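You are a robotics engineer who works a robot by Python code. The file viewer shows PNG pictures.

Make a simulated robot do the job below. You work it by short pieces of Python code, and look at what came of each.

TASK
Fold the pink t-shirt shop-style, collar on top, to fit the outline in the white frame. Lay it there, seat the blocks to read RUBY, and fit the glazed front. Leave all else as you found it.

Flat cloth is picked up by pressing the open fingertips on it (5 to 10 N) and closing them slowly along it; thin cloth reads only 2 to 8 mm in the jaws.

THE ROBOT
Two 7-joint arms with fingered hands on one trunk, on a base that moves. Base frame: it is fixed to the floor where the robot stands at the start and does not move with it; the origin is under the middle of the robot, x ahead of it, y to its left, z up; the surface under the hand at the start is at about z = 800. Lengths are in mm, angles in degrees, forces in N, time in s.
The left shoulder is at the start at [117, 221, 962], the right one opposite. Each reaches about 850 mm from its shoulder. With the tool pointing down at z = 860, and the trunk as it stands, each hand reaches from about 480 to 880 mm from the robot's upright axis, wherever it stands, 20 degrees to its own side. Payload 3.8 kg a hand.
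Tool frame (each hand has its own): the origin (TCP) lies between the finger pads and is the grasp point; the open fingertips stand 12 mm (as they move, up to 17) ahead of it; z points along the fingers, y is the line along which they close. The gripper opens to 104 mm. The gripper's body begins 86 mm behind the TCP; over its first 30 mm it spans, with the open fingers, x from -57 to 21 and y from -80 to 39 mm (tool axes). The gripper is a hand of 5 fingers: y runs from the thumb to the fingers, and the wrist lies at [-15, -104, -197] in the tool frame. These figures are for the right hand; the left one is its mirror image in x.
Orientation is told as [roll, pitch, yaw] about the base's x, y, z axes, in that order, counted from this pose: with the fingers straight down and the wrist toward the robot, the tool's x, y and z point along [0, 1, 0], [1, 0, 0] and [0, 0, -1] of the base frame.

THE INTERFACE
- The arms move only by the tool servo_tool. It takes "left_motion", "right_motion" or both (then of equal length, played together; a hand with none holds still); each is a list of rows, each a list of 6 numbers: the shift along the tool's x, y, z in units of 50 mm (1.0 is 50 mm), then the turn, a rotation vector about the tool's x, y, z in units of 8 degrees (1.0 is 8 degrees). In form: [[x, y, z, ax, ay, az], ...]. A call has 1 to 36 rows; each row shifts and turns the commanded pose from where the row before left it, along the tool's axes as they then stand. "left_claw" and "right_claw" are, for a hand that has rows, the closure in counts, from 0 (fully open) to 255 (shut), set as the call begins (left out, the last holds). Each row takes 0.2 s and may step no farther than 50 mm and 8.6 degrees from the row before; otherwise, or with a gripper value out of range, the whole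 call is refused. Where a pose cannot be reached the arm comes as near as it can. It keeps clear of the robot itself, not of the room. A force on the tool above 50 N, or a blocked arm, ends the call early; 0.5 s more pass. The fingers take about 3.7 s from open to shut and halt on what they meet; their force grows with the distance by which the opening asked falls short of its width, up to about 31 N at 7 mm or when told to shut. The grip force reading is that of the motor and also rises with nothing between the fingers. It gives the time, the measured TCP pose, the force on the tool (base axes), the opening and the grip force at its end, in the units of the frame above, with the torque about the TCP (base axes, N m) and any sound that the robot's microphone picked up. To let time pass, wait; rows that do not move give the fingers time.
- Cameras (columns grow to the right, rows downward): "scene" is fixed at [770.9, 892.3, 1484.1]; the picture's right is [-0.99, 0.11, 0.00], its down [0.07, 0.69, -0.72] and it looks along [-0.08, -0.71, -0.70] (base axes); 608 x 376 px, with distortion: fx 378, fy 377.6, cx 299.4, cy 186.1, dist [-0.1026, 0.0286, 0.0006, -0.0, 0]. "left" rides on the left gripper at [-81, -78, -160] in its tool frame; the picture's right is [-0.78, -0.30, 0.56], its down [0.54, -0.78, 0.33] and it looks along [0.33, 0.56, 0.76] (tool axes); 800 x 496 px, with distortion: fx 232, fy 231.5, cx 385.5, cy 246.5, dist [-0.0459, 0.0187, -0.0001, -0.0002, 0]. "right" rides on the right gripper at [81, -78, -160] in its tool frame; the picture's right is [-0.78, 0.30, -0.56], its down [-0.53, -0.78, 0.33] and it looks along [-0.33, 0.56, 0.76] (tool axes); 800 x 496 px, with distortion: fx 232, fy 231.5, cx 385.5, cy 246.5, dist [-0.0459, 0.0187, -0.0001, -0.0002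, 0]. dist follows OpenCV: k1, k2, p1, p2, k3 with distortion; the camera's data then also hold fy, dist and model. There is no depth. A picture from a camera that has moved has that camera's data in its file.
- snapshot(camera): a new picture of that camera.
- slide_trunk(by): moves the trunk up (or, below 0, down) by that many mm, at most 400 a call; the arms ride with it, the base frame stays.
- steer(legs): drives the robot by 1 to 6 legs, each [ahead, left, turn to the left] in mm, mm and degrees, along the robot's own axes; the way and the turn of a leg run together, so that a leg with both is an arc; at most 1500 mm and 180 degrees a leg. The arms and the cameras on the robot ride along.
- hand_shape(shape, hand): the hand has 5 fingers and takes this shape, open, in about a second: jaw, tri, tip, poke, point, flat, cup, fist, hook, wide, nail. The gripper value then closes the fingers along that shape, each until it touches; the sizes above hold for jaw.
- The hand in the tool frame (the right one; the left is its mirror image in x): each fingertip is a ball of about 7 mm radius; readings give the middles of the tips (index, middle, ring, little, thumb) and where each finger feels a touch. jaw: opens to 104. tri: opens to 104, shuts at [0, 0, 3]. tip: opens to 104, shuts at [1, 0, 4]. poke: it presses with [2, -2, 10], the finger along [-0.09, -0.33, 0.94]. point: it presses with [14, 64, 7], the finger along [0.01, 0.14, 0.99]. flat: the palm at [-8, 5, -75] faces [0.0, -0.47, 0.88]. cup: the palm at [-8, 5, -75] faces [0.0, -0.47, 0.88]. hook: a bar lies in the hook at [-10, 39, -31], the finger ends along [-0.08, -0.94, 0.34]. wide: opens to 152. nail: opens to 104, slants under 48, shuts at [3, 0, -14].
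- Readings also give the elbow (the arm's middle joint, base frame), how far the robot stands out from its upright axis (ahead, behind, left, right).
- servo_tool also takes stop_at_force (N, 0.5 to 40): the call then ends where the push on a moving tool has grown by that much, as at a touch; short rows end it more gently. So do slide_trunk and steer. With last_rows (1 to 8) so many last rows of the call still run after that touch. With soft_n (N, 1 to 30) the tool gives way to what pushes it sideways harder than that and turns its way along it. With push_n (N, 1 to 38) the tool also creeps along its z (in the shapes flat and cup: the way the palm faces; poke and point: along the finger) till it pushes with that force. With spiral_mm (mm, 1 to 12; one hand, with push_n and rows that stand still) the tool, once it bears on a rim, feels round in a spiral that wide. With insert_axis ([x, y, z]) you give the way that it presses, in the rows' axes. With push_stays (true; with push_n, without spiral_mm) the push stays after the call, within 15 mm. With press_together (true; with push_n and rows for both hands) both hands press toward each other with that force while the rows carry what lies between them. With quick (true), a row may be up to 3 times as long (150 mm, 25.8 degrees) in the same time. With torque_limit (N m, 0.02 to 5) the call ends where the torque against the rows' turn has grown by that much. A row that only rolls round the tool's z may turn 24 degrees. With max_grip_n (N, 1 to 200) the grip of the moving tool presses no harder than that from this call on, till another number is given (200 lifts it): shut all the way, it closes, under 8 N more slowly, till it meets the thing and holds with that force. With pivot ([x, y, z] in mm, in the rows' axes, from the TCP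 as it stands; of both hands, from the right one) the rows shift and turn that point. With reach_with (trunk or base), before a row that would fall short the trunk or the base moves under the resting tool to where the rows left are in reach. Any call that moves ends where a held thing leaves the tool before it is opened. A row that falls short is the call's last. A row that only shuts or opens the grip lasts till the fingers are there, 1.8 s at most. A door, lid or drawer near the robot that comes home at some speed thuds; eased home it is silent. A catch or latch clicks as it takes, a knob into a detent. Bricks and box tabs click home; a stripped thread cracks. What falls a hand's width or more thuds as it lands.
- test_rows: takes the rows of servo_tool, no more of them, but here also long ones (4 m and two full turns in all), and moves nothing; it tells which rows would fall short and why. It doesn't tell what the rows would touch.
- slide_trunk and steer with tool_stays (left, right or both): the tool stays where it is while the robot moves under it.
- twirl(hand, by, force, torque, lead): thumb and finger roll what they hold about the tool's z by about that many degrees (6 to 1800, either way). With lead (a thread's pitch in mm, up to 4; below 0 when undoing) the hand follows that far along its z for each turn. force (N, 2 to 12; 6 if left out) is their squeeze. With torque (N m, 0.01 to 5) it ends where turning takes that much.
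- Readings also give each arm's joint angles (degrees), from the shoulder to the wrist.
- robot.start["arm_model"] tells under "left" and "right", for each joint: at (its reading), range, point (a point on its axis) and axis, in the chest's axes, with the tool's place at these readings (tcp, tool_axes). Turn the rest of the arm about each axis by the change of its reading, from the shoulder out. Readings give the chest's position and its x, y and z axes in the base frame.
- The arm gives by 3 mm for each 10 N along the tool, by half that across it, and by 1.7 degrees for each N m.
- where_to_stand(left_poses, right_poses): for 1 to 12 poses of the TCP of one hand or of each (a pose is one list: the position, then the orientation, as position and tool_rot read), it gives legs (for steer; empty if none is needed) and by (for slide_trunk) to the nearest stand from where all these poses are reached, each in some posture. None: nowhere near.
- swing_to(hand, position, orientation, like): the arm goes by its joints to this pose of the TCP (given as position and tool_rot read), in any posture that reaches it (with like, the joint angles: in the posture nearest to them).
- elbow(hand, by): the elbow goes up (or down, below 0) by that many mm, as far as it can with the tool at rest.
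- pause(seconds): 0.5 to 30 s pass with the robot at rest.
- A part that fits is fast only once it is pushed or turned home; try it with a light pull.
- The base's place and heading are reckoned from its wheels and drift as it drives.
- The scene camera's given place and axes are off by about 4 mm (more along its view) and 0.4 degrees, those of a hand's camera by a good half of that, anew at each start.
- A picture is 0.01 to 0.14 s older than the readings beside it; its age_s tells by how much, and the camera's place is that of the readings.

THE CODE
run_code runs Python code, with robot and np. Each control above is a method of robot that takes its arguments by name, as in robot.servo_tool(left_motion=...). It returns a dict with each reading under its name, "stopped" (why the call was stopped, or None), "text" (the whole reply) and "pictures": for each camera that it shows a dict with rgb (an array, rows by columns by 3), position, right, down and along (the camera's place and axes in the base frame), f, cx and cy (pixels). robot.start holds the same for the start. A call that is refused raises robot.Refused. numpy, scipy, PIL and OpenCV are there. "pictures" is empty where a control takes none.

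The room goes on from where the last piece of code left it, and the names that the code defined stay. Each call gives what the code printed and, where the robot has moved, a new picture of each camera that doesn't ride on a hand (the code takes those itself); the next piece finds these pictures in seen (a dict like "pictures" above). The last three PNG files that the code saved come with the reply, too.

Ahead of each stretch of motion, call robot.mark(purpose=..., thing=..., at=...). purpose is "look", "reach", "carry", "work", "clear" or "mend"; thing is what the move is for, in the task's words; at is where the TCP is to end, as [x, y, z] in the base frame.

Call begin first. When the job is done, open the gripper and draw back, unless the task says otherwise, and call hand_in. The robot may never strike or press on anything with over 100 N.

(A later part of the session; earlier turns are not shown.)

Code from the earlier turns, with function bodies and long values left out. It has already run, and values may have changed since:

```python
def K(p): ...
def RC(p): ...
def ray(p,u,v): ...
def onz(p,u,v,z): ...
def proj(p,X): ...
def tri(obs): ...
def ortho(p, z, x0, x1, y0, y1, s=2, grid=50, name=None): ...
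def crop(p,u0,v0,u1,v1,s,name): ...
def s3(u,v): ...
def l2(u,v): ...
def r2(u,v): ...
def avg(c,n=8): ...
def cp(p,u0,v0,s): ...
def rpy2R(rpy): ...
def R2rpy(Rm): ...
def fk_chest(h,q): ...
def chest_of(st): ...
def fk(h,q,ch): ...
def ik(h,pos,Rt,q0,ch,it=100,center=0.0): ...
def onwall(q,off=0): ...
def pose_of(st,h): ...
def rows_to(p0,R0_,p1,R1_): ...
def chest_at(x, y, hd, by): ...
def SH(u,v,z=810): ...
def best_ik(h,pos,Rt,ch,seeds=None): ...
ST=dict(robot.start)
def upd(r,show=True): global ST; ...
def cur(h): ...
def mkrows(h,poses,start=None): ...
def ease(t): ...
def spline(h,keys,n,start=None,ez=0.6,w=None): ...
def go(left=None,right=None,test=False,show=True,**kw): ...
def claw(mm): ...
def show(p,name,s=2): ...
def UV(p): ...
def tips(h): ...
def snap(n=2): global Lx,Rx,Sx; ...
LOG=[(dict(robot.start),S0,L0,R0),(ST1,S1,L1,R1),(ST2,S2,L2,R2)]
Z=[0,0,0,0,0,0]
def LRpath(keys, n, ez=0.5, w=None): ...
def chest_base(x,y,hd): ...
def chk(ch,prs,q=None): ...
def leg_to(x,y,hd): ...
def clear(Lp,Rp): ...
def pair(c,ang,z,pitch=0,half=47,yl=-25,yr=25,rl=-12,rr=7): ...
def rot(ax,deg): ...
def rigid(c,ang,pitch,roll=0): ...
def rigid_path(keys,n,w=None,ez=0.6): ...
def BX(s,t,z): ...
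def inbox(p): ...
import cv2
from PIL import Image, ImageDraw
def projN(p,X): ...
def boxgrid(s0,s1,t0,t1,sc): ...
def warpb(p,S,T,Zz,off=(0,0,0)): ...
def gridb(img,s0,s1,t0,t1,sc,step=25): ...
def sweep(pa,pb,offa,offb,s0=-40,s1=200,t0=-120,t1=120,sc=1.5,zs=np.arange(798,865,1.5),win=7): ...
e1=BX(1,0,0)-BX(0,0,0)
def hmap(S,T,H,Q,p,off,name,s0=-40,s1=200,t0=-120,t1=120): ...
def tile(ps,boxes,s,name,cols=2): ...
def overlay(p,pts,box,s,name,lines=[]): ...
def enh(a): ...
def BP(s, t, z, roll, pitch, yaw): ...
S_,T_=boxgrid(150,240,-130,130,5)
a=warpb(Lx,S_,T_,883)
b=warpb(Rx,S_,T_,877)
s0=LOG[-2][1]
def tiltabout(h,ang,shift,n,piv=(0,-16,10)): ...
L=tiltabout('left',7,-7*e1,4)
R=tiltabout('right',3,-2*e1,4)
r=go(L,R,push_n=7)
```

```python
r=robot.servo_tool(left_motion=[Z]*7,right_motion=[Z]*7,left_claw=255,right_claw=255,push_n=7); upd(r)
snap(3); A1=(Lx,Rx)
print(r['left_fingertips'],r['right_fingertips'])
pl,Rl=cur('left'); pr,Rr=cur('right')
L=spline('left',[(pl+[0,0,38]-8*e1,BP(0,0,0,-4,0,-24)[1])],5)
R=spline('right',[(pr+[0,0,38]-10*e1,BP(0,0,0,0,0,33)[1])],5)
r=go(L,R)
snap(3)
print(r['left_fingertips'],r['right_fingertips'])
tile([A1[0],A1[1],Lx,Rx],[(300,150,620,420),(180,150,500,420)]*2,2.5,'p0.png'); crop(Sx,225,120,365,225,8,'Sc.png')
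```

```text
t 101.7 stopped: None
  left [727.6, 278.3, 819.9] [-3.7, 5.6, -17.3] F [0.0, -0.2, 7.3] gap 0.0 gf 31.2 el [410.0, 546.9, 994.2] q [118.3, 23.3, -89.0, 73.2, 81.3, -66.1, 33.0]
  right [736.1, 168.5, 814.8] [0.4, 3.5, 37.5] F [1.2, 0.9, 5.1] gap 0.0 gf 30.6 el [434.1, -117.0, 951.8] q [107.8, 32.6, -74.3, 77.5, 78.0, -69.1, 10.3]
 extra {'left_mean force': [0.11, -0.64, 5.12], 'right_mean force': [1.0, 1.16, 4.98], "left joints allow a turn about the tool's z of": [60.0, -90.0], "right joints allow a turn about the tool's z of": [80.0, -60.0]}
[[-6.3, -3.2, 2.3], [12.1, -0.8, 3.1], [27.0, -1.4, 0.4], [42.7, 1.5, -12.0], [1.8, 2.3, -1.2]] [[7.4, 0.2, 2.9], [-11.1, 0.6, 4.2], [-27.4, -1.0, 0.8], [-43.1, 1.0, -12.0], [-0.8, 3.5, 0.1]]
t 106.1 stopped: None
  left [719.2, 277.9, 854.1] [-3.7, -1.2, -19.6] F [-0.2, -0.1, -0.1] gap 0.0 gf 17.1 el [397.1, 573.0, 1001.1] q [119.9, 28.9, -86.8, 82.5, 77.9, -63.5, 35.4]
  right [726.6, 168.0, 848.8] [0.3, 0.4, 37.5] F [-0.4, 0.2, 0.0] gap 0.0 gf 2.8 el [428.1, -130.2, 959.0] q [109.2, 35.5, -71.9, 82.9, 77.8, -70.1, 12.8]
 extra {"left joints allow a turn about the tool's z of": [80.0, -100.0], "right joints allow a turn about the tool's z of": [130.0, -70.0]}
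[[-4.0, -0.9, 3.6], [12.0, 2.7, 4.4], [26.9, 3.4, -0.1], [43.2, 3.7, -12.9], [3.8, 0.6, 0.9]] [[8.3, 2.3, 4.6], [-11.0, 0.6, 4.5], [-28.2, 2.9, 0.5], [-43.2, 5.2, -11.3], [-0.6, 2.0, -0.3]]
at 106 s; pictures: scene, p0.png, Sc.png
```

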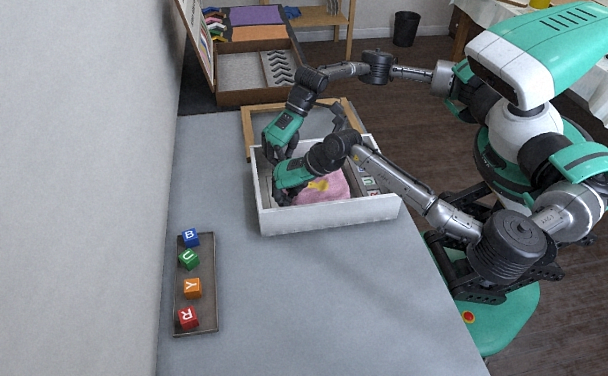

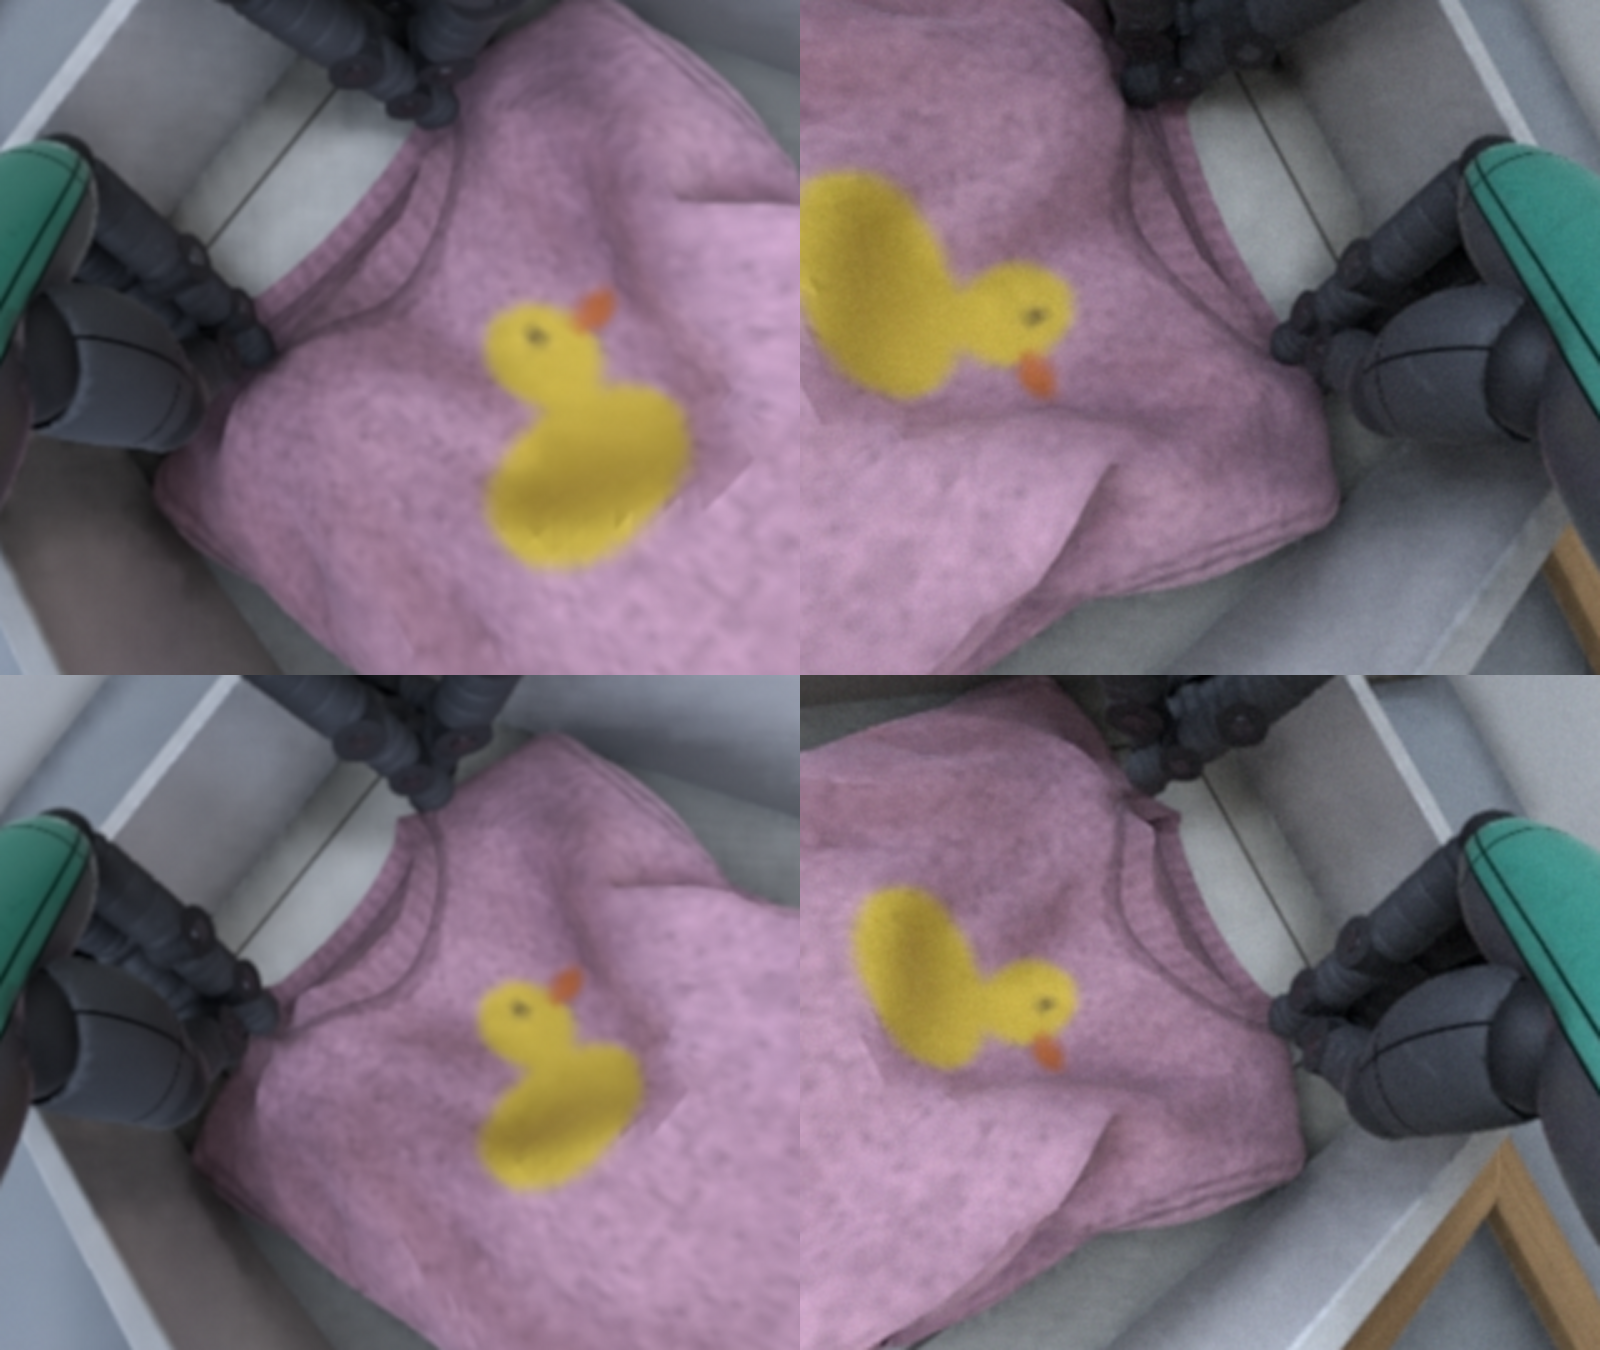

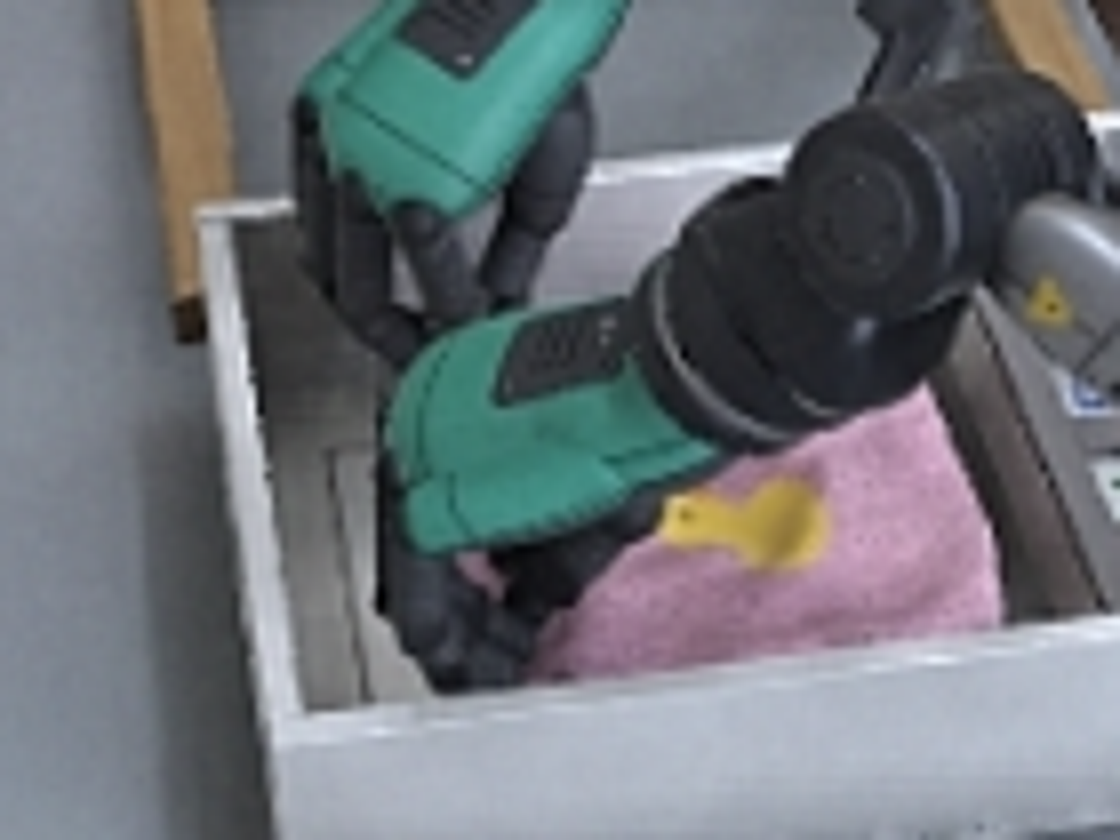

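```python
import scipy.sparse as sp, time, copy
from scipy.spatial import cKDTree
class Cloth:
    def __init__(s,h=12.,Lg=15.,th=4.5,mu=0.8,muf=0.5,dt=8e-4):
        s.h,s.th,s.mu,s.muf,s.dt=h,th,mu,muf,dt
        half=[(0,135),(205,135),(190,172),(262,217),(318,125),(341,57),(352,47),(338,25),(336,0)]
        poly=np.array(half+[(a,-t) for a,t in half[::-1]],np.float32)
        ht=135/round(135/h); idx={}; P=[]; Q=[]
        def V(i,j):
            if (i,j) not in idx: idx[(i,j)]=len(P); P.append((i*h,j*ht))
            return idx[(i,j)]
        for i in range(int(360/h)):
            for j in range(-20,20):
                if cv2.pointPolygonTest(poly,((i+.5)*h,(j+.5)*ht),False)>0: Q.append((V(i,j),V(i+1,j),V(i+1,j+1),V(i,j+1),(i+j)%2))
        s.m=np.array(P,float); n=s.n=len(P); T=[]; E={}
        for a,b,c,d,o in Q:
            T+=[(a,b,c),(a,c,d)] if o else [(a,b,d),(b,c,d)]
            for e in((a,b),(b,c),(c,d),(d,a)): E[tuple(sorted(e))]=1.
            E[(a,c)]=.12; E[(b,d)]=.12
        s.T=np.array(T); e=np.array(list(E)); s.k=np.array(list(E.values()))*4.0e5
        s.D=sp.csr_matrix((np.tile([1.,-1],len(e)),e.ravel(),np.arange(0,2*len(e)+1,2)),shape=(len(e),n)); s.Dt=s.D.T.tocsr()
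        s.l0=np.linalg.norm(s.D@s.m,axis=1)
        r=[];c=[];v=[];k=0
        for (i,j),p in idx.items():
            for a,b in(((i-1,j),(i+1,j)),((i,j-1),(i,j+1))):
                if a in idx and b in idx and tuple(sorted((p,idx[a]))) in E and tuple(sorted((p,idx[b]))) in E:
                    r+=[k]*3;c+=[idx[a],p,idx[b]];v+=[1,-2,1];k+=1
        for a,b,cc,d,o in Q: r+=[k]*4;c+=[a,b,cc,d];v+=list(np.array([1,-1,1,-1])*2**.5);k+=1
        B=sp.csr_matrix((v,(r,c)),shape=(k,n)); s.K=(B.T@B*(9810*Lg**3/h**4)).tocsr()
        s.tm=s.m[s.T].mean(1)
        s.x=np.c_[s.m,np.full(n,2.)]; s.v=np.zeros((n,3)); s.pins={}; s.box=False
    def broad(s):
        c=s.x[s.T].mean(1); M=cKDTree(s.x).sparse_distance_matrix(cKDTree(c),s.h*.8+s.th+3,output_type='ndarray')
        i,j=M['i'],M['j']; ok=np.abs(s.m[i]-s.tm[j]).max(1)>1.45*s.h; s.ci,s.cj=i[ok],j[ok]
    def narrow(s):
        x=s.x; A=x[s.T[:,0]]; e1=x[s.T[:,1]]-A; e2=x[s.T[:,2]]-A; dot=lambda a,b:np.einsum('ij,ij->i',a,b)
        a,b,c=dot(e1,e1),dot(e1,e2),dot(e2,e2); det=a*c-b*b+1e-6
        g1=(c[:,None]*e1-b[:,None]*e2)/det[:,None]; g2=(a[:,None]*e2-b[:,None]*e1)/det[:,None]
        i,j=s.ci,s.cj; d=x[i]-A[j]; u=dot(d,g1[j]); w=dot(d,g2[j])
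        ok=(u>-.2)&(w>-.2)&(u+w<1.2); i,j,u,w,d=i[ok],j[ok],u[ok],w[ok],d[ok]
        W=np.clip(np.c_[1-u-w,u,w],0,None); W/=W.sum(1)[:,None]
        r=d-W[:,1:2]*e1[j]-W[:,2:3]*e2[j]; L=np.sqrt(dot(r,r))+1e-9; ok=L<s.th+1.5
        i,j,W,r,L=i[ok],j[ok],W[ok],r[ok],L[ok]; s.N=r/L[:,None]; k=len(i)
        ids=np.c_[i,s.T[j]]
        s.J=sp.csr_matrix((np.c_[np.ones(k),-W].ravel(),ids.ravel(),np.arange(0,4*k+1,4)),shape=(k,s.n)); s.Jt=s.J.T
        cnt=np.bincount(ids.ravel(),np.c_[np.ones(k),W].ravel(),s.n); s.wj=1/(cnt[i]+(cnt[s.T[j]]*W).sum(1)+1e-9)
    def pin(s,name,ids,squeeze=1.):
        c=s.x[ids].mean(0); s.pins[name]=[np.array(ids),(s.x[ids]-c)*squeeze,c,np.eye(3)]
    def near(s,a,t,r): return np.where(np.hypot(s.m[:,0]-a,s.m[:,1]-t)<r)[0]
    def run(s,T,**tg):
        dt=s.dt; n=int(T/dt); st={k:s.pins[k][2].copy() for k in s.pins}; dot=lambda a,b:np.einsum('ij,ij->i',a,b)
        for it in range(n):
            if it%18==0: s.broad()
            if it%6==0: s.narrow()
            x,v=s.x,s.v; d=s.D@(x+v*dt*.25); L=np.sqrt(dot(d,d))
            f=-(s.Dt@(d*(s.k*(1-s.l0/L))[:,None]))-s.K@(x+v*.002)-6*v; f[:,2]-=9810
            v=v+f*dt
            if len(s.N):
                g=s.th-dot(s.J@x,s.N); rv=s.J@v; vn=dot(rv,s.N)
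                jn=np.where(g>0,np.maximum(0,np.minimum(g,2)*.15/dt-vn*.6),0)*s.wj
                vt=rv-vn[:,None]*s.N; sv=np.sqrt(dot(vt,vt))+1e-9
                v=v+s.Jt@(s.N*jn[:,None]-vt*np.minimum(s.wj,s.mu*jn/sv)[:,None])
            jn=np.maximum(0,(2-x[:,2])/dt-v[:,2]); sv=np.hypot(v[:,0],v[:,1])+1e-9
            v[:,2]+=jn; v[:,:2]*=np.maximum(0,1-s.muf*jn/sv)[:,None]
            u=(it+1)/n
            for k,p in s.pins.items():
                if k in tg:
                    t=tg[k](u) if callable(tg[k]) else st[k]+(np.array(tg[k],float)-st[k])*(u*u*(3-2*u))
                    if isinstance(t,tuple): p[2],p[3]=np.array(t[0],float),t[1]
                    else: p[2]=np.array(t,float)
                v[p[0]]=np.clip((p[2]+p[1]@p[3].T-x[p[0]])/dt,-900,900)
            s.v=v; s.x=x+v*dt
        return s
    def view(s,az=0,el=90,c=(80,0,20),sc=1.1,size=380,rect=(0,180,75)):
        a,e=np.radians([az,el]); fw=np.array([np.cos(a)*np.cos(e),np.sin(a)*np.cos(e),-np.sin(e)]); rt=np.array([np.sin(a),-np.cos(a),0]); dn=np.cross(fw,rt)
        pj=lambda X:np.c_[(X-c)@rt,(X-c)@dn]*sc+size/2
        im=Image.new('RGB',(size,size),(90,95,100)); d=ImageDraw.Draw(im); X=s.x[s.T]; N=np.cross(X[:,1]-X[:,0],X[:,2]-X[:,0]); N/=np.linalg.norm(N,axis=1)[:,None]+1e-9
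        P=pj(s.x); li=-fw+.5*rt-.5*dn; li/=np.linalg.norm(li); sg=-np.sign(N@fw); sh=.45+.55*np.clip((N@li)*sg,0,1)
        for k in np.argsort(-(X.mean(1)@fw)):
            a_,t_=s.tm[k]; col=np.array([240,160,200] if sg[k]>0 else [150,180,240])
            if abs(t_)>135: col=np.array([230,130,60] if sg[k]>0 else [90,200,120])
            if sg[k]>0 and np.hypot(a_-250,t_)<26: col=np.array([240,220,50])
            if a_>312 and abs(t_)<58: col=col*.7
            d.polygon([tuple(p) for p in P[s.T[k]]],fill=tuple((col*sh[k]).astype(int)))
        r0,r1,w=rect; d.line([tuple(p) for p in pj(np.array([[r0,w,0],[r1,w,0],[r1,-w,0],[r0,-w,0],[r0,w,0.]]))],fill=(0,255,0))
        for p in s.pins.values():
            q=pj(p[2][None])[0]; d.ellipse([q[0]-4,q[1]-4,q[0]+4,q[1]+4],fill=(0,0,0))
        return np.array(im)
    def ext(s): return np.round([s.x.min(0),s.x.max(0)]).T.tolist()
def sheet(ims,name,cols=4):
    ims=list(ims)
    while len(ims)%cols: ims.append(ims[0]*0)
    Image.fromarray(np.vstack([np.hstack(ims[i:i+cols]) for i in range(0,len(ims),cols)])).save(name)
def strip(C,w=72):
    # face-up strip, flaps under; right flap lowest
    for i,(a,t) in enumerate(C.m):
        sg=np.sign(t); u=abs(t); top=20.; r=4. if t>0 else 8.; w0=w-r*np.pi/2
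        if u<=w0: y,z=u,top
        elif u<=w0+np.pi*r: q=(u-w0)/r; y,z=w0+r*np.sin(q),top-r+r*np.cos(q)
        else: y,z=w0-(u-w0-np.pi*r),top-2*r
        if y<-52: y=-52-(-52-y)*.3
        C.x[i]=(a,sg*y,z)
t0=time.time(); C=Cloth(); strip(C); C.run(1.0); print(C.n,time.time()-t0,C.ext())
sheet([C.view(c=(176,0,0),sc=1,rect=(0,352,75)),C.view(0,20,c=(176,0,0),rect=(0,352,75)),C.view(180,10,c=(176,0,0),sc=2,rect=(0,352,75)),C.view(0,-89,c=(176,0,0),sc=1,rect=(0,352,75))],'sim.png')
C0=C
```

```text
759 3.9680635929107666 [[-0.0, 348.0], [-72.0, 73.0], [2.0, 11.0]]
at 106 s; pictures: sim.png
```

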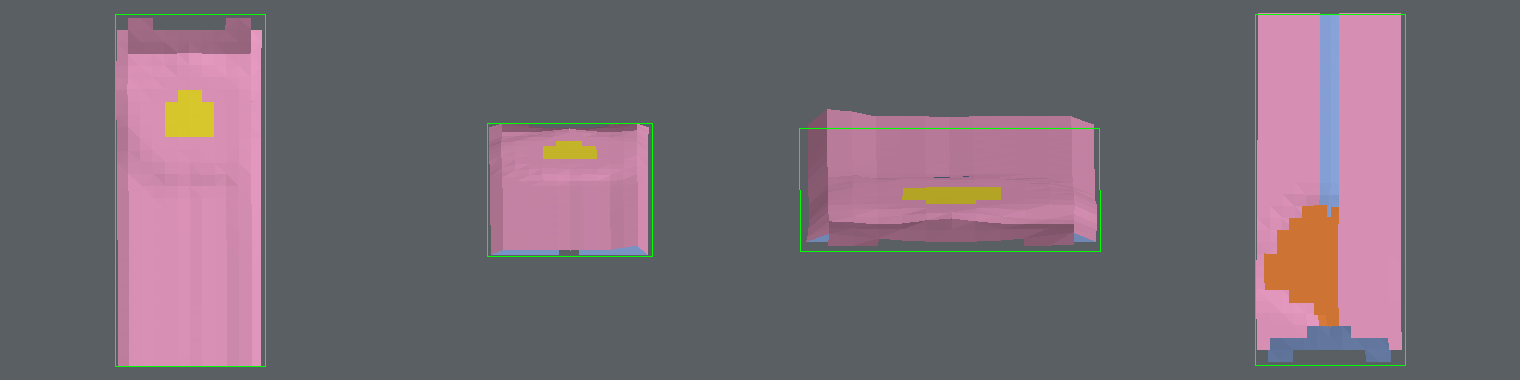

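```python
def around(C,p,r,mask=None):
    d=np.hypot(*(C.x[:,:2]-np.array(p[:2])).T)<r
    return np.where(d&(mask if mask is not None else True))[0]
def replay(Lg,mu=0.8,shear=None):
    C=Cloth(Lg=Lg,mu=mu); strip(C); C.run(.8); e=C.ext(); ims=[C.view(180,10,c=(176,0,0),sc=2,rect=(0,352,75))]
    C.pin('L',around(C,(180,45),9)); C.pin('R',around(C,(180,-45),9))
    C.run(1.3,L=(180,42,200),R=(180,-42,200)); C.run(.5)
    ims.append(C.view(150,10,c=(180,0,100),rect=(0,0,0)))
    C.run(1.6,L=lambda u:(180-150*u**1.6,42,200-172*u),R=lambda u:(180-150*u**1.6,-42,200-172*u)); C.pins={}; C.run(.6)
    C.x[:,0]-=C.x[:,0].min()+12
    ims+= [C.view(sc=1.4),C.view(180,15,sc=1.5)]
    print(Lg,e,C.ext()); return C,ims
t0=time.time(); Ca,ia=replay(21); print(time.time()-t0)
sheet(ia,'sim.png')
```

```text
Traceback (most recent call last):
  File "code68", line 13, in <module>
    t0=time.time(); Ca,ia=replay(21); print(time.time()-t0)
                          ~~~~~~^^^^
  File "code68", line 9, in replay
    C.run(1.6,L=lambda u:(180-150*u**1.6,42,200-172*u),R=lambda u:(180-150*u**1.6,-42,200-172*u)); C.pins={}; C.run(.6)
    ~~~~~^^^^^^^^^^^^^^^^^^^^^^^^^^^^^^^^^^^^^^^^^^^^^^^^^^^^^^^^^^^^^^^^^^^^^^^^^^^^^^^^^^^^^^^^
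  File "code67", line 71, in run
    v[p[0]]=np.clip((p[2]+p[1]@p[3].T-x[p[0]])/dt,-900,900)
                               ^^^^^^
AttributeError: 'int' object has no attribute 'T'
at 106 s; pictures: none, as the robot has not moved
```

```python
def replay(Lg,mu=0.8):
    C=Cloth(Lg=Lg,mu=mu); strip(C); C.run(.8); e=C.ext(); ims=[C.view(180,10,c=(176,0,0),sc=2,rect=(0,352,75))]
    C.pin('L',around(C,(180,45),9)); C.pin('R',around(C,(180,-45),9))
    C.run(1.3,L=(180,42,200),R=(180,-42,200)); C.run(.5)
    ims.append(C.view(150,10,c=(180,0,100),rect=(0,0,0)))
    C.run(1.6,L=lambda u:[180-150*u**1.6,42,200-172*u],R=lambda u:[180-150*u**1.6,-42,200-172*u]); C.pins={}; C.run(.6)
    C.x[:,0]-=C.x[:,0].min()+12
    ims+= [C.view(sc=1.4),C.view(180,15,sc=1.5)]
    print(Lg,e,C.ext()); return C,ims
t0=time.time(); Ca,ia=replay(21); print(time.time()-t0)
Cb,ib=replay(16); print(time.time()-t0)
sheet(ia+ib,'sim.png')
```

```text
21 [[-0.0, 348.0], [-72.0, 74.0], [2.0, 11.0]] [[-12.0, 158.0], [-105.0, 117.0], [2.0, 35.0]]
9.540901184082031
16 [[-0.0, 348.0], [-72.0, 73.0], [2.0, 11.0]] [[-12.0, 161.0], [-108.0, 109.0], [2.0, 30.0]]
19.12844157218933
at 106 s; pictures: sim.png
```

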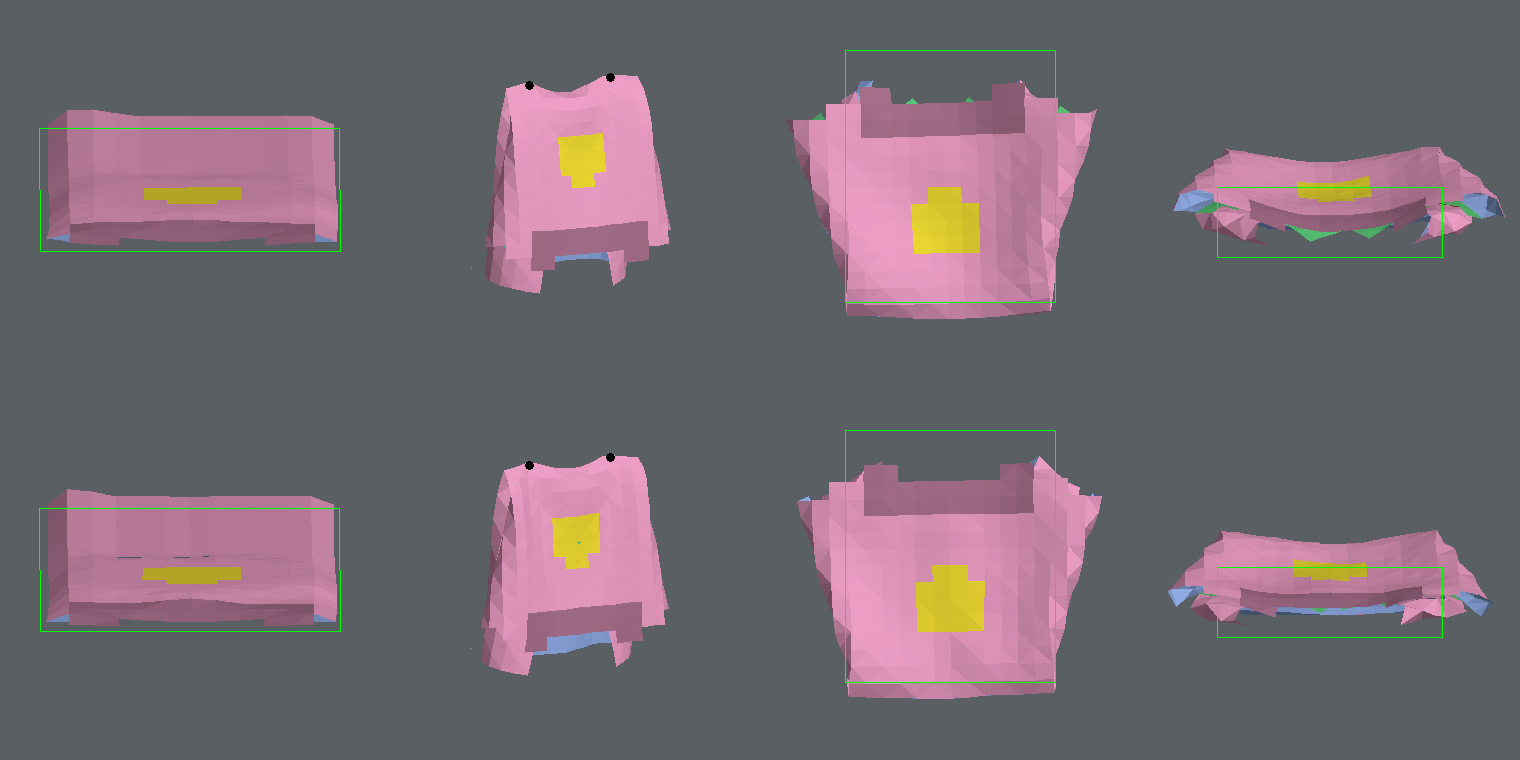

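```python
class NLK:
    def __init__(s,C,Lg,cap=3.5):
        h=C.h; ht=135/round(135/h); idx={(int(round(a/h)),int(round(t/ht))):i for i,(a,t) in enumerate(C.m)}
        E=set(map(tuple,np.sort(C.D.indices.reshape(-1,2),1))); r=[];c=[];v=[];k=0; nl=[]
        for (i,j),p in idx.items():
            for a,b in(((i-1,j),(i+1,j)),((i,j-1),(i,j+1))):
                if a in idx and b in idx and tuple(sorted((p,idx[a]))) in E and tuple(sorted((p,idx[b]))) in E:
                    r+=[k]*3;c+=[idx[a],p,idx[b]];v+=[1,-2,1];k+=1;nl.append(1)
            q=[(i,j),(i+1,j),(i+1,j+1),(i,j+1)]
            if all(z in idx for z in q): r+=[k]*4;c+=[idx[z] for z in q];v+=list(np.array([1,-1,1,-1])*2**.5);k+=1;nl.append(0)
        s.B=sp.csr_matrix((v,(r,c)),shape=(k,C.n)); s.Bt=(s.B.T*(9810*Lg**3/h**4)).tocsr(); s.nl=np.array(nl)/(4*h*ht); s.cap=cap
    def __matmul__(s,x):
        d=s.B@x; q=np.einsum('ij,ij->i',d,d)*s.nl
        return s.Bt@(d/np.maximum(1-q,1/s.cap)[:,None])
def replay(Lg,mu=0.8):
    C=Cloth(Lg=Lg,mu=mu); C.K=NLK(C,Lg); strip(C); C.run(.8); e=C.ext(); ims=[C.view(180,10,c=(176,0,0),sc=2,rect=(0,352,75))]
    C.pin('L',around(C,(180,45),9)); C.pin('R',around(C,(180,-45),9))
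    C.run(1.3,L=(180,42,200),R=(180,-42,200)); C.run(.5)
    ims.append(C.view(150,10,c=(180,0,100),rect=(0,0,0)))
    C.run(1.6,L=lambda u:[180-150*u**1.6,42,200-172*u],R=lambda u:[180-150*u**1.6,-42,200-172*u]); C.pins={}; C.run(.6)
    C.x[:,0]-=C.x[:,0].min()+12
    ims+= [C.view(sc=1.4),C.view(0,-89,sc=1.4)]
    print(Lg,e,C.ext()); return C,ims
Ca,ia=replay(16)
def corners(C,s0=None):
    out=[]
    for sg in (1,-1):
        top=C.m[:,0]>200; sc_=np.where(top,sg*C.x[:,1]+.5*C.x[:,0],-1e9); p=C.x[sc_.argmax()]-[14,sg*10,0]
        out.append(around(C,p,13,top))
    return out
C=copy.deepcopy(Ca); a,b=corners(C); print(C.m[a],C.m[b]); C.pin('L',a,.7); C.pin('R',b,.7)
C.run(1.0,L=(20,90,170),R=(20,-90,170)); C.run(1.0,L=(100,90,350),R=(100,-90,350)); C.run(.6)
Chang=copy.deepcopy(C)
ib=[C.view(180,5,c=(100,0,175),sc=1,rect=(0,0,0))]
C.run(.8,L=(100,38,350),R=(100,-38,350)); C.run(.5)
ib+=[C.view(180,5,c=(100,0,175),sc=1,rect=(0,0,0))]
C.run(2.0,L=lambda u:[100-320*u**1.3,38,350-330*u],R=lambda u:[100-320*u**1.3,-38,350-330*u])
ib+=[C.view(c=(-70,0,0),sc=1,rect=(-245,105,75))]; C.pins={}; C.run(.6); ib+=[C.view(c=(-70,0,0),sc=1,rect=(-245,105,75))]; print(C.ext())
sheet(ia+ib,'sim.png')
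```

```text
16 [[-0.0, 347.0], [-69.0, 69.0], [2.0, 22.0]] [[-12.0, 160.0], [-116.0, 118.0], [2.0, 35.0]]
[[300.         110.45454545]
 [300.         122.72727273]
 [300.         135.        ]
 [312.         110.45454545]
 [312.         122.72727273]
 [312.         135.        ]] [[ 300.         -135.        ]
 [ 300.         -122.72727273]
 [ 300.         -110.45454545]
 [ 312.         -135.        ]
 [ 312.         -122.72727273]
 [ 312.         -110.45454545]]
[[-272.0, 78.0], [-134.0, 139.0], [2.0, 29.0]]
at 106 s; pictures: sim.png
```

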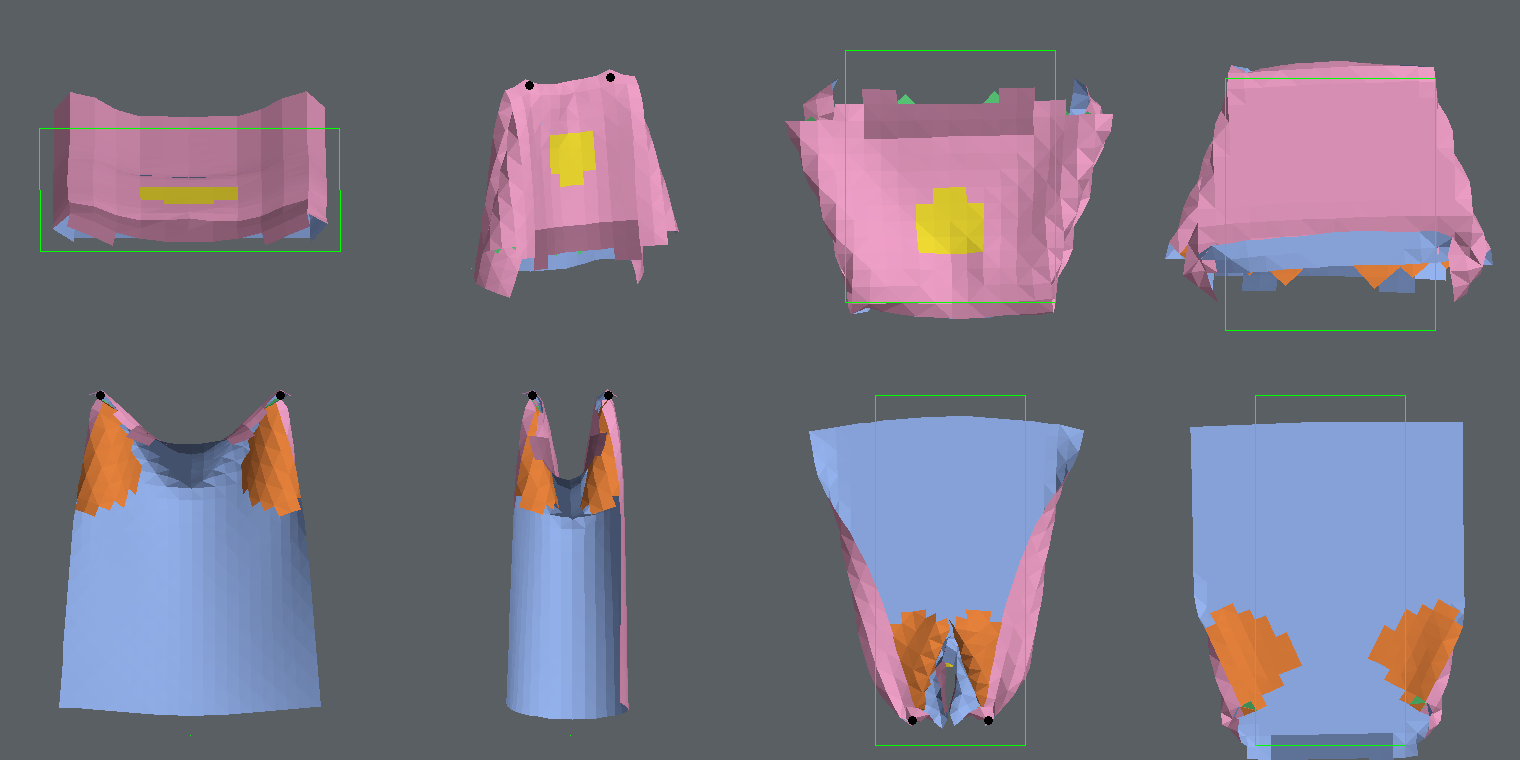

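```python
Ca,ia=replay(13)
res=[]; ims=list(ia)
for sleeves in (True,False):
    C=copy.deepcopy(Ca); m=(C.m[:,0]>200)&(sleeves|(np.abs(C.m[:,1])<90))
    for nm,sg in (('L',1),('R',-1)):
        ids=around(C,(128,sg*52),13,m); C.pin(nm,ids,.7); print(C.m[ids].round().tolist())
    C.run(.9,L=(30,52,150),R=(30,-52,150)); C.run(1.0,L=(100,52,350),R=(100,-52,350)); C.run(.6)
    ims+=[C.view(180,5,c=(100,0,175),sc=1,rect=(0,0,0)),C.view(90,5,c=(100,0,175),sc=1,rect=(0,0,0))]
    C.run(2.0,L=lambda u:[100-320*u**1.3,52,350-330*u],R=lambda u:[100-320*u**1.3,-52,350-330*u])
    ims+=[C.view(c=(-70,0,0),sc=.9,rect=(-245,105,75))]; C.pins={}; C.run(.8); ims+=[C.view(c=(-70,0,0),sc=.9,rect=(-245,105,75))]; print(C.ext()); res.append(C)
sheet(ims,'sim.png')
```

```text
13 [[-0.0, 348.0], [-71.0, 72.0], [2.0, 16.0]] [[-12.0, 160.0], [-115.0, 112.0], [2.0, 31.0]]
[[276.0, 172.0], [288.0, 160.0], [288.0, 172.0], [312.0, 49.0], [312.0, 61.0], [324.0, 49.0], [324.0, 61.0]]
[[276.0, -184.0], [276.0, -172.0], [288.0, -172.0], [312.0, -61.0], [312.0, -49.0], [324.0, -61.0], [324.0, -49.0]]
[[-264.0, 83.0], [-118.0, 114.0], [2.0, 17.0]]
[[312.0, 49.0], [312.0, 61.0], [324.0, 49.0], [324.0, 61.0]]
[[312.0, -61.0], [312.0, -49.0], [324.0, -61.0], [324.0, -49.0]]
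[[-260.0, 87.0], [-137.0, 132.0], [2.0, 29.0]]
at 106 s; pictures: sim.png
```

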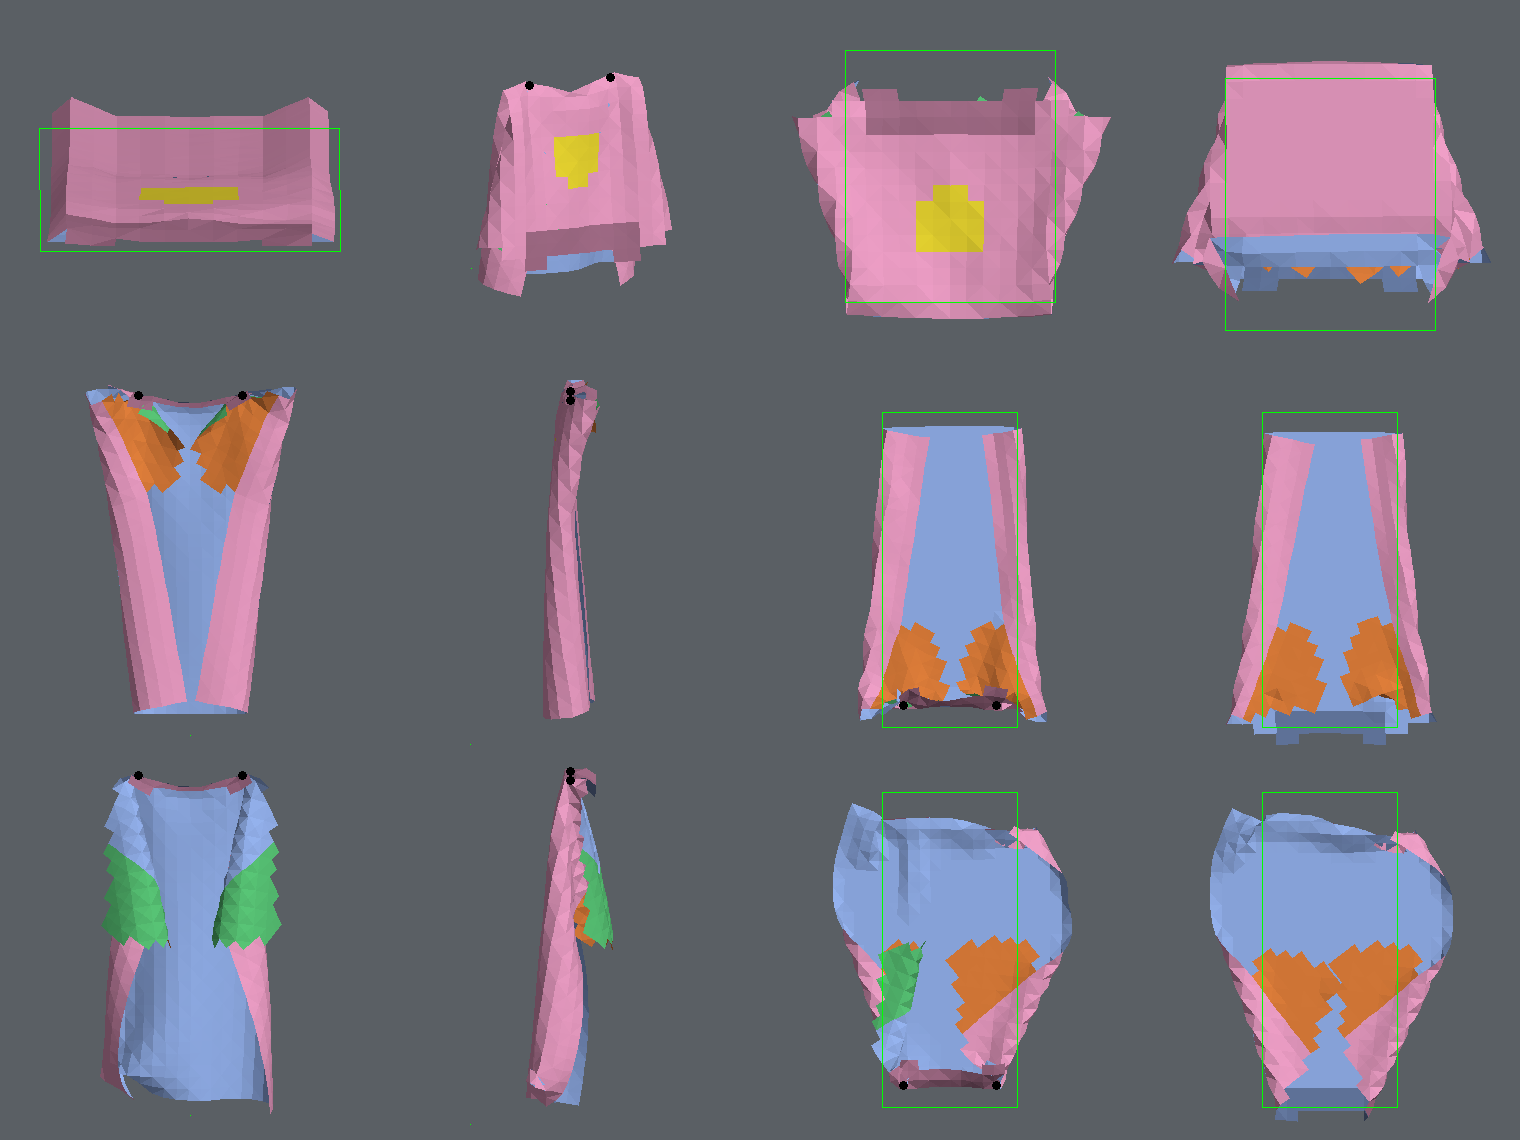

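```python
Cf=copy.deepcopy(res[0]); Cf.x[:,0]-=Cf.x[:,0].min()   # collar at x=0, hem at 347
def V(C): return C.view(c=(150,0,0),sc=.95,rect=(0,352,75))
def V2(C): return C.view(0,25,c=(60,0,30),sc=1.4,rect=(0,352,75))
def grabC(C,sg,nm,back=22,inn=12):
    top=C.m[:,0]>250; p=C.x[np.where(top,sg*C.x[:,1]-.5*C.x[:,0],-1e9).argmax()]+[back,-sg*inn,0]
    ids=around(C,p,13,top); C.pin(nm,ids,.7); return C.pins[nm][2].copy(),C.m[ids].mean(0).round()
def path(*P):
    from scipy.interpolate import PchipInterpolator as I
    P=np.array(P,float); d=np.r_[0,np.cumsum(np.linalg.norm(np.diff(P,axis=0),axis=1))]; f=I(d/d[-1],P); return lambda u:f(u)
ims=[]
for H,over in ((45,None),(90,-15),(120,-45)):
    C=copy.deepcopy(Cf)
    p,m=grabC(C,1,'L'); q,m2=grabC(C,-1,'R'); print(p.round(),m,q.round(),m2)
    yf=2*68-m[1]+8
    if over is None: C.run(.9,L=path(p,(p[0]+5,70,H),(p[0]+5,yf,18)))
    else: C.run(1.6,L=path(p,(p[0]+15,60,H*.9),(p[0]+15,over,H),(p[0]+10,over+15,H*.55),(p[0]+5,yf,18)))
    ims+=[V(C),V2(C)]; del C.pins['L']; C.run(.6); ims+=[V(C),V2(C)]
sheet(ims,'sim.png')
```

```text
[ 43. 101.   8.] [302. 114.] [  47. -105.    9.] [ 300. -117.]
[ 43. 101.   8.] [302. 114.] [  47. -105.    9.] [ 300. -117.]
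[ 43. 101.   8.] [302. 114.] [  47. -105.    9.] [ 300. -117.]
at 106 s; pictures: sim.png
```

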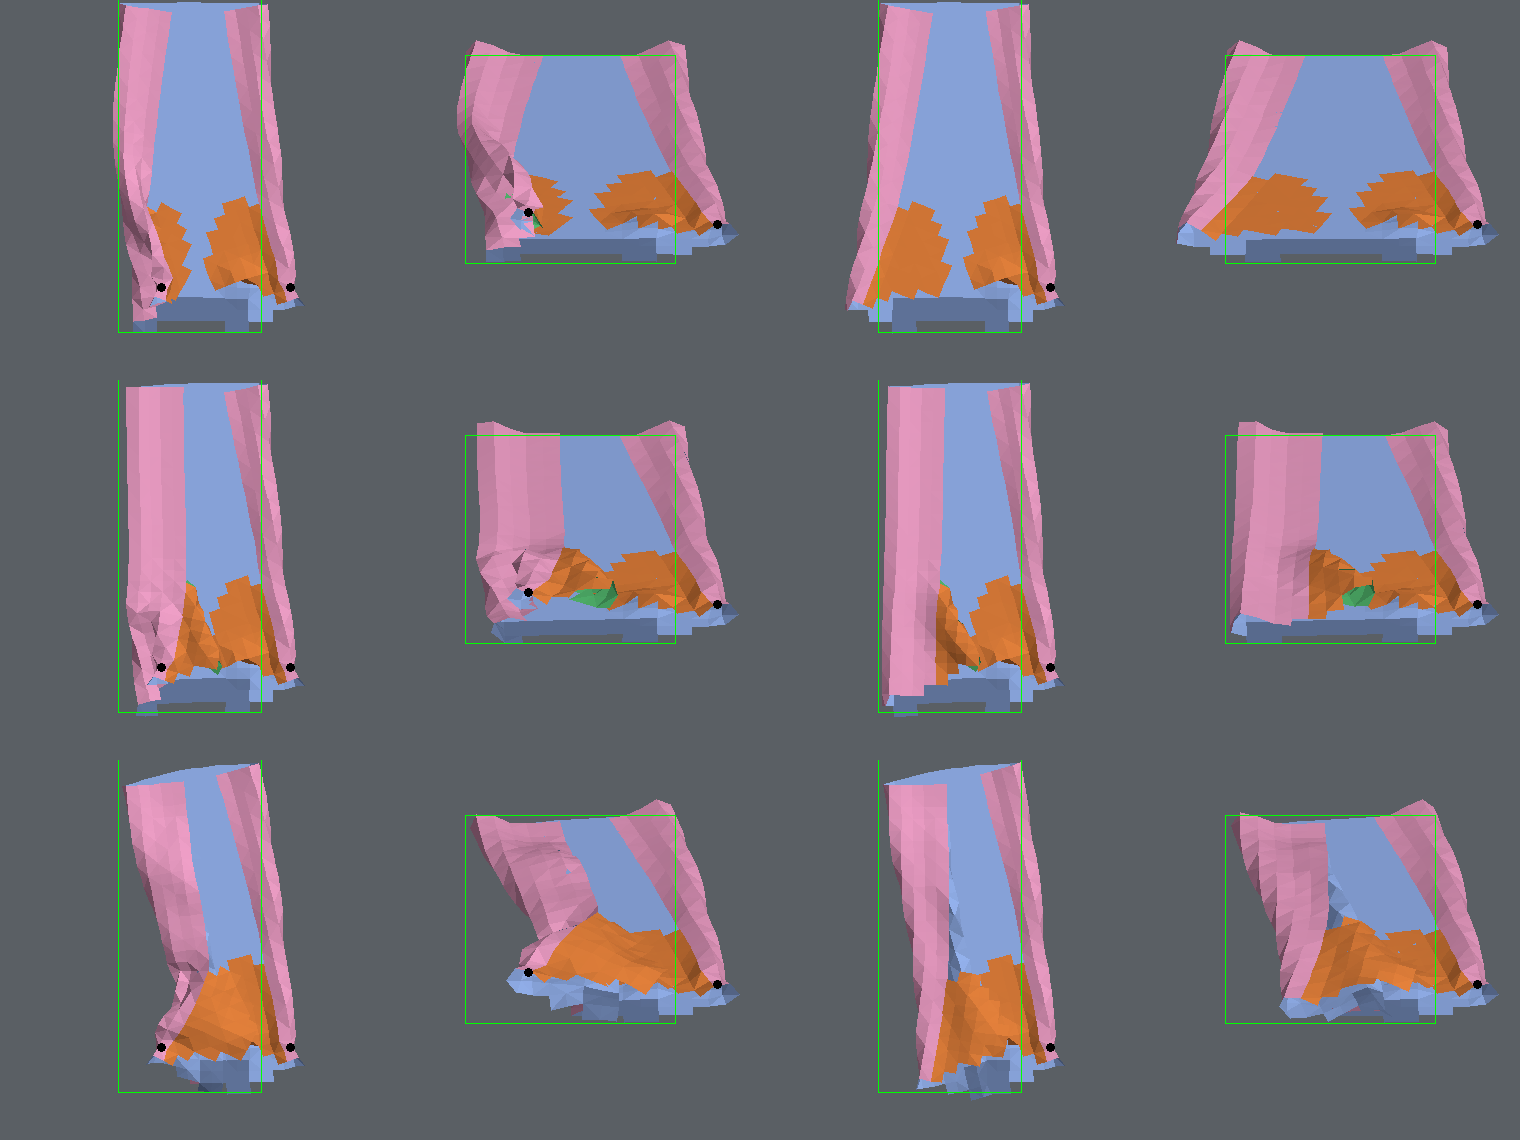

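```python
C=copy.deepcopy(Cf); ims=[]
p,m=grabC(C,1,'L'); q,m2=grabC(C,-1,'R')
C.run(1.6,L=path(p,(p[0]+15,60,80),(p[0]+15,-12,88),(p[0]+10,5,50),(p[0]+5,32,18)))
del C.pins['L']; C.run(.3)
C.run(1.6,R=path(q,(q[0]+15,-60,80),(q[0]+15,12,88),(q[0]+10,-5,50),(q[0]+5,-32,22)))
C.pins={}; C.run(.6); ims+=[V(C),V2(C)]; print(C.ext()); Cs=copy.deepcopy(C)
def pinch(C,nm,c,d,span=55,mask=None):
    c=np.array(c,float); d=np.array(d,float); d/=np.linalg.norm(d)
    for k,sg in (('t',-1),('f',1)):
        ids=around(C,c+sg*d*(span/2-5),8.5,mask); C.pin(nm+k,ids)
    ids=around(C,c,12,mask); C.v[ids,2]+=250
    return {nm+k:np.r_[c+sg*d*5,C.pins[nm+k][2][2]] for k,sg in (('t',-1),('f',1))}
def move(C,T,f):
    st={k:p[2].copy() for k,p in C.pins.items()}
    C.run(T,**{k:(lambda u,k=k:st[k]+f(u)) for k in st})
yc=C.x[:,1].min()/2+C.x[:,1].max()/2; x0=C.x[:,0].min()
tg={**pinch(C,'L',(x0+50,yc+46),(1,0)),**pinch(C,'R',(x0+50,yc-46),(1,0))}; C.run(.4,**tg)
print({k:C.m[p[0]].round().tolist() for k,p in C.pins.items()})
move(C,1.6,path((0,0,0),(60,0,150),(200,0,330))); C.run(.8); Ch=copy.deepcopy(C)
ims+=[C.view(180,5,c=(250,0,175),sc=1,rect=(0,0,0)),C.view(90,5,c=(250,0,175),sc=1,rect=(0,0,0))]; print(C.ext())
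X=C.pins['Lt'][2][0]+5; zb=C.x[:,2].min()
move(C,1.4,path((0,0,0),(-15,0,-zb-10),(-100,0,-zb-85),(-190,0,-zb-165)))
ims+=[C.view(90,15,c=(X-80,0,60),sc=1.2,rect=(X-190,X-10,75)),C.view(180,35,c=(X-80,0,60),sc=1.2,rect=(X-190,X-10,75))]
z=C.pins['Lt'][2][2]
move(C,1.2,path((0,0,0),(50,0,-15),(110,0,-z*.5),(135,0,-z+20))); C.pins={}; C.run(.8)
ims+=[C.view(c=(X-100,0,0),sc=1.4,rect=(X-190,X-10,75)),C.view(0,-89,c=(X-100,0,0),sc=1.4,rect=(X-190,X-10,75))]; print(X-190,C.ext())
sheet(ims,'sim.png')
```

```text
[[-4.0, 345.0], [-68.0, 84.0], [2.0, 35.0]]
{'Lt': [[312.0, 123.0], [324.0, 49.0], [324.0, 61.0]], 'Lf': [[264.0, 110.0], [276.0, 49.0], [276.0, 61.0], [276.0, 110.0]], 'Rt': [[324.0, -86.0], [324.0, -37.0]], 'Rf': [[264.0, -209.0], [264.0, -196.0], [276.0, -98.0], [276.0, -37.0], [288.0, -98.0]]}
[[212.0, 310.0], [-62.0, 82.0], [54.0, 356.0]]
56.04210530631431 [[92.0, 277.0], [-95.0, 95.0], [2.0, 53.0]]
at 106 s; pictures: sim.png
```

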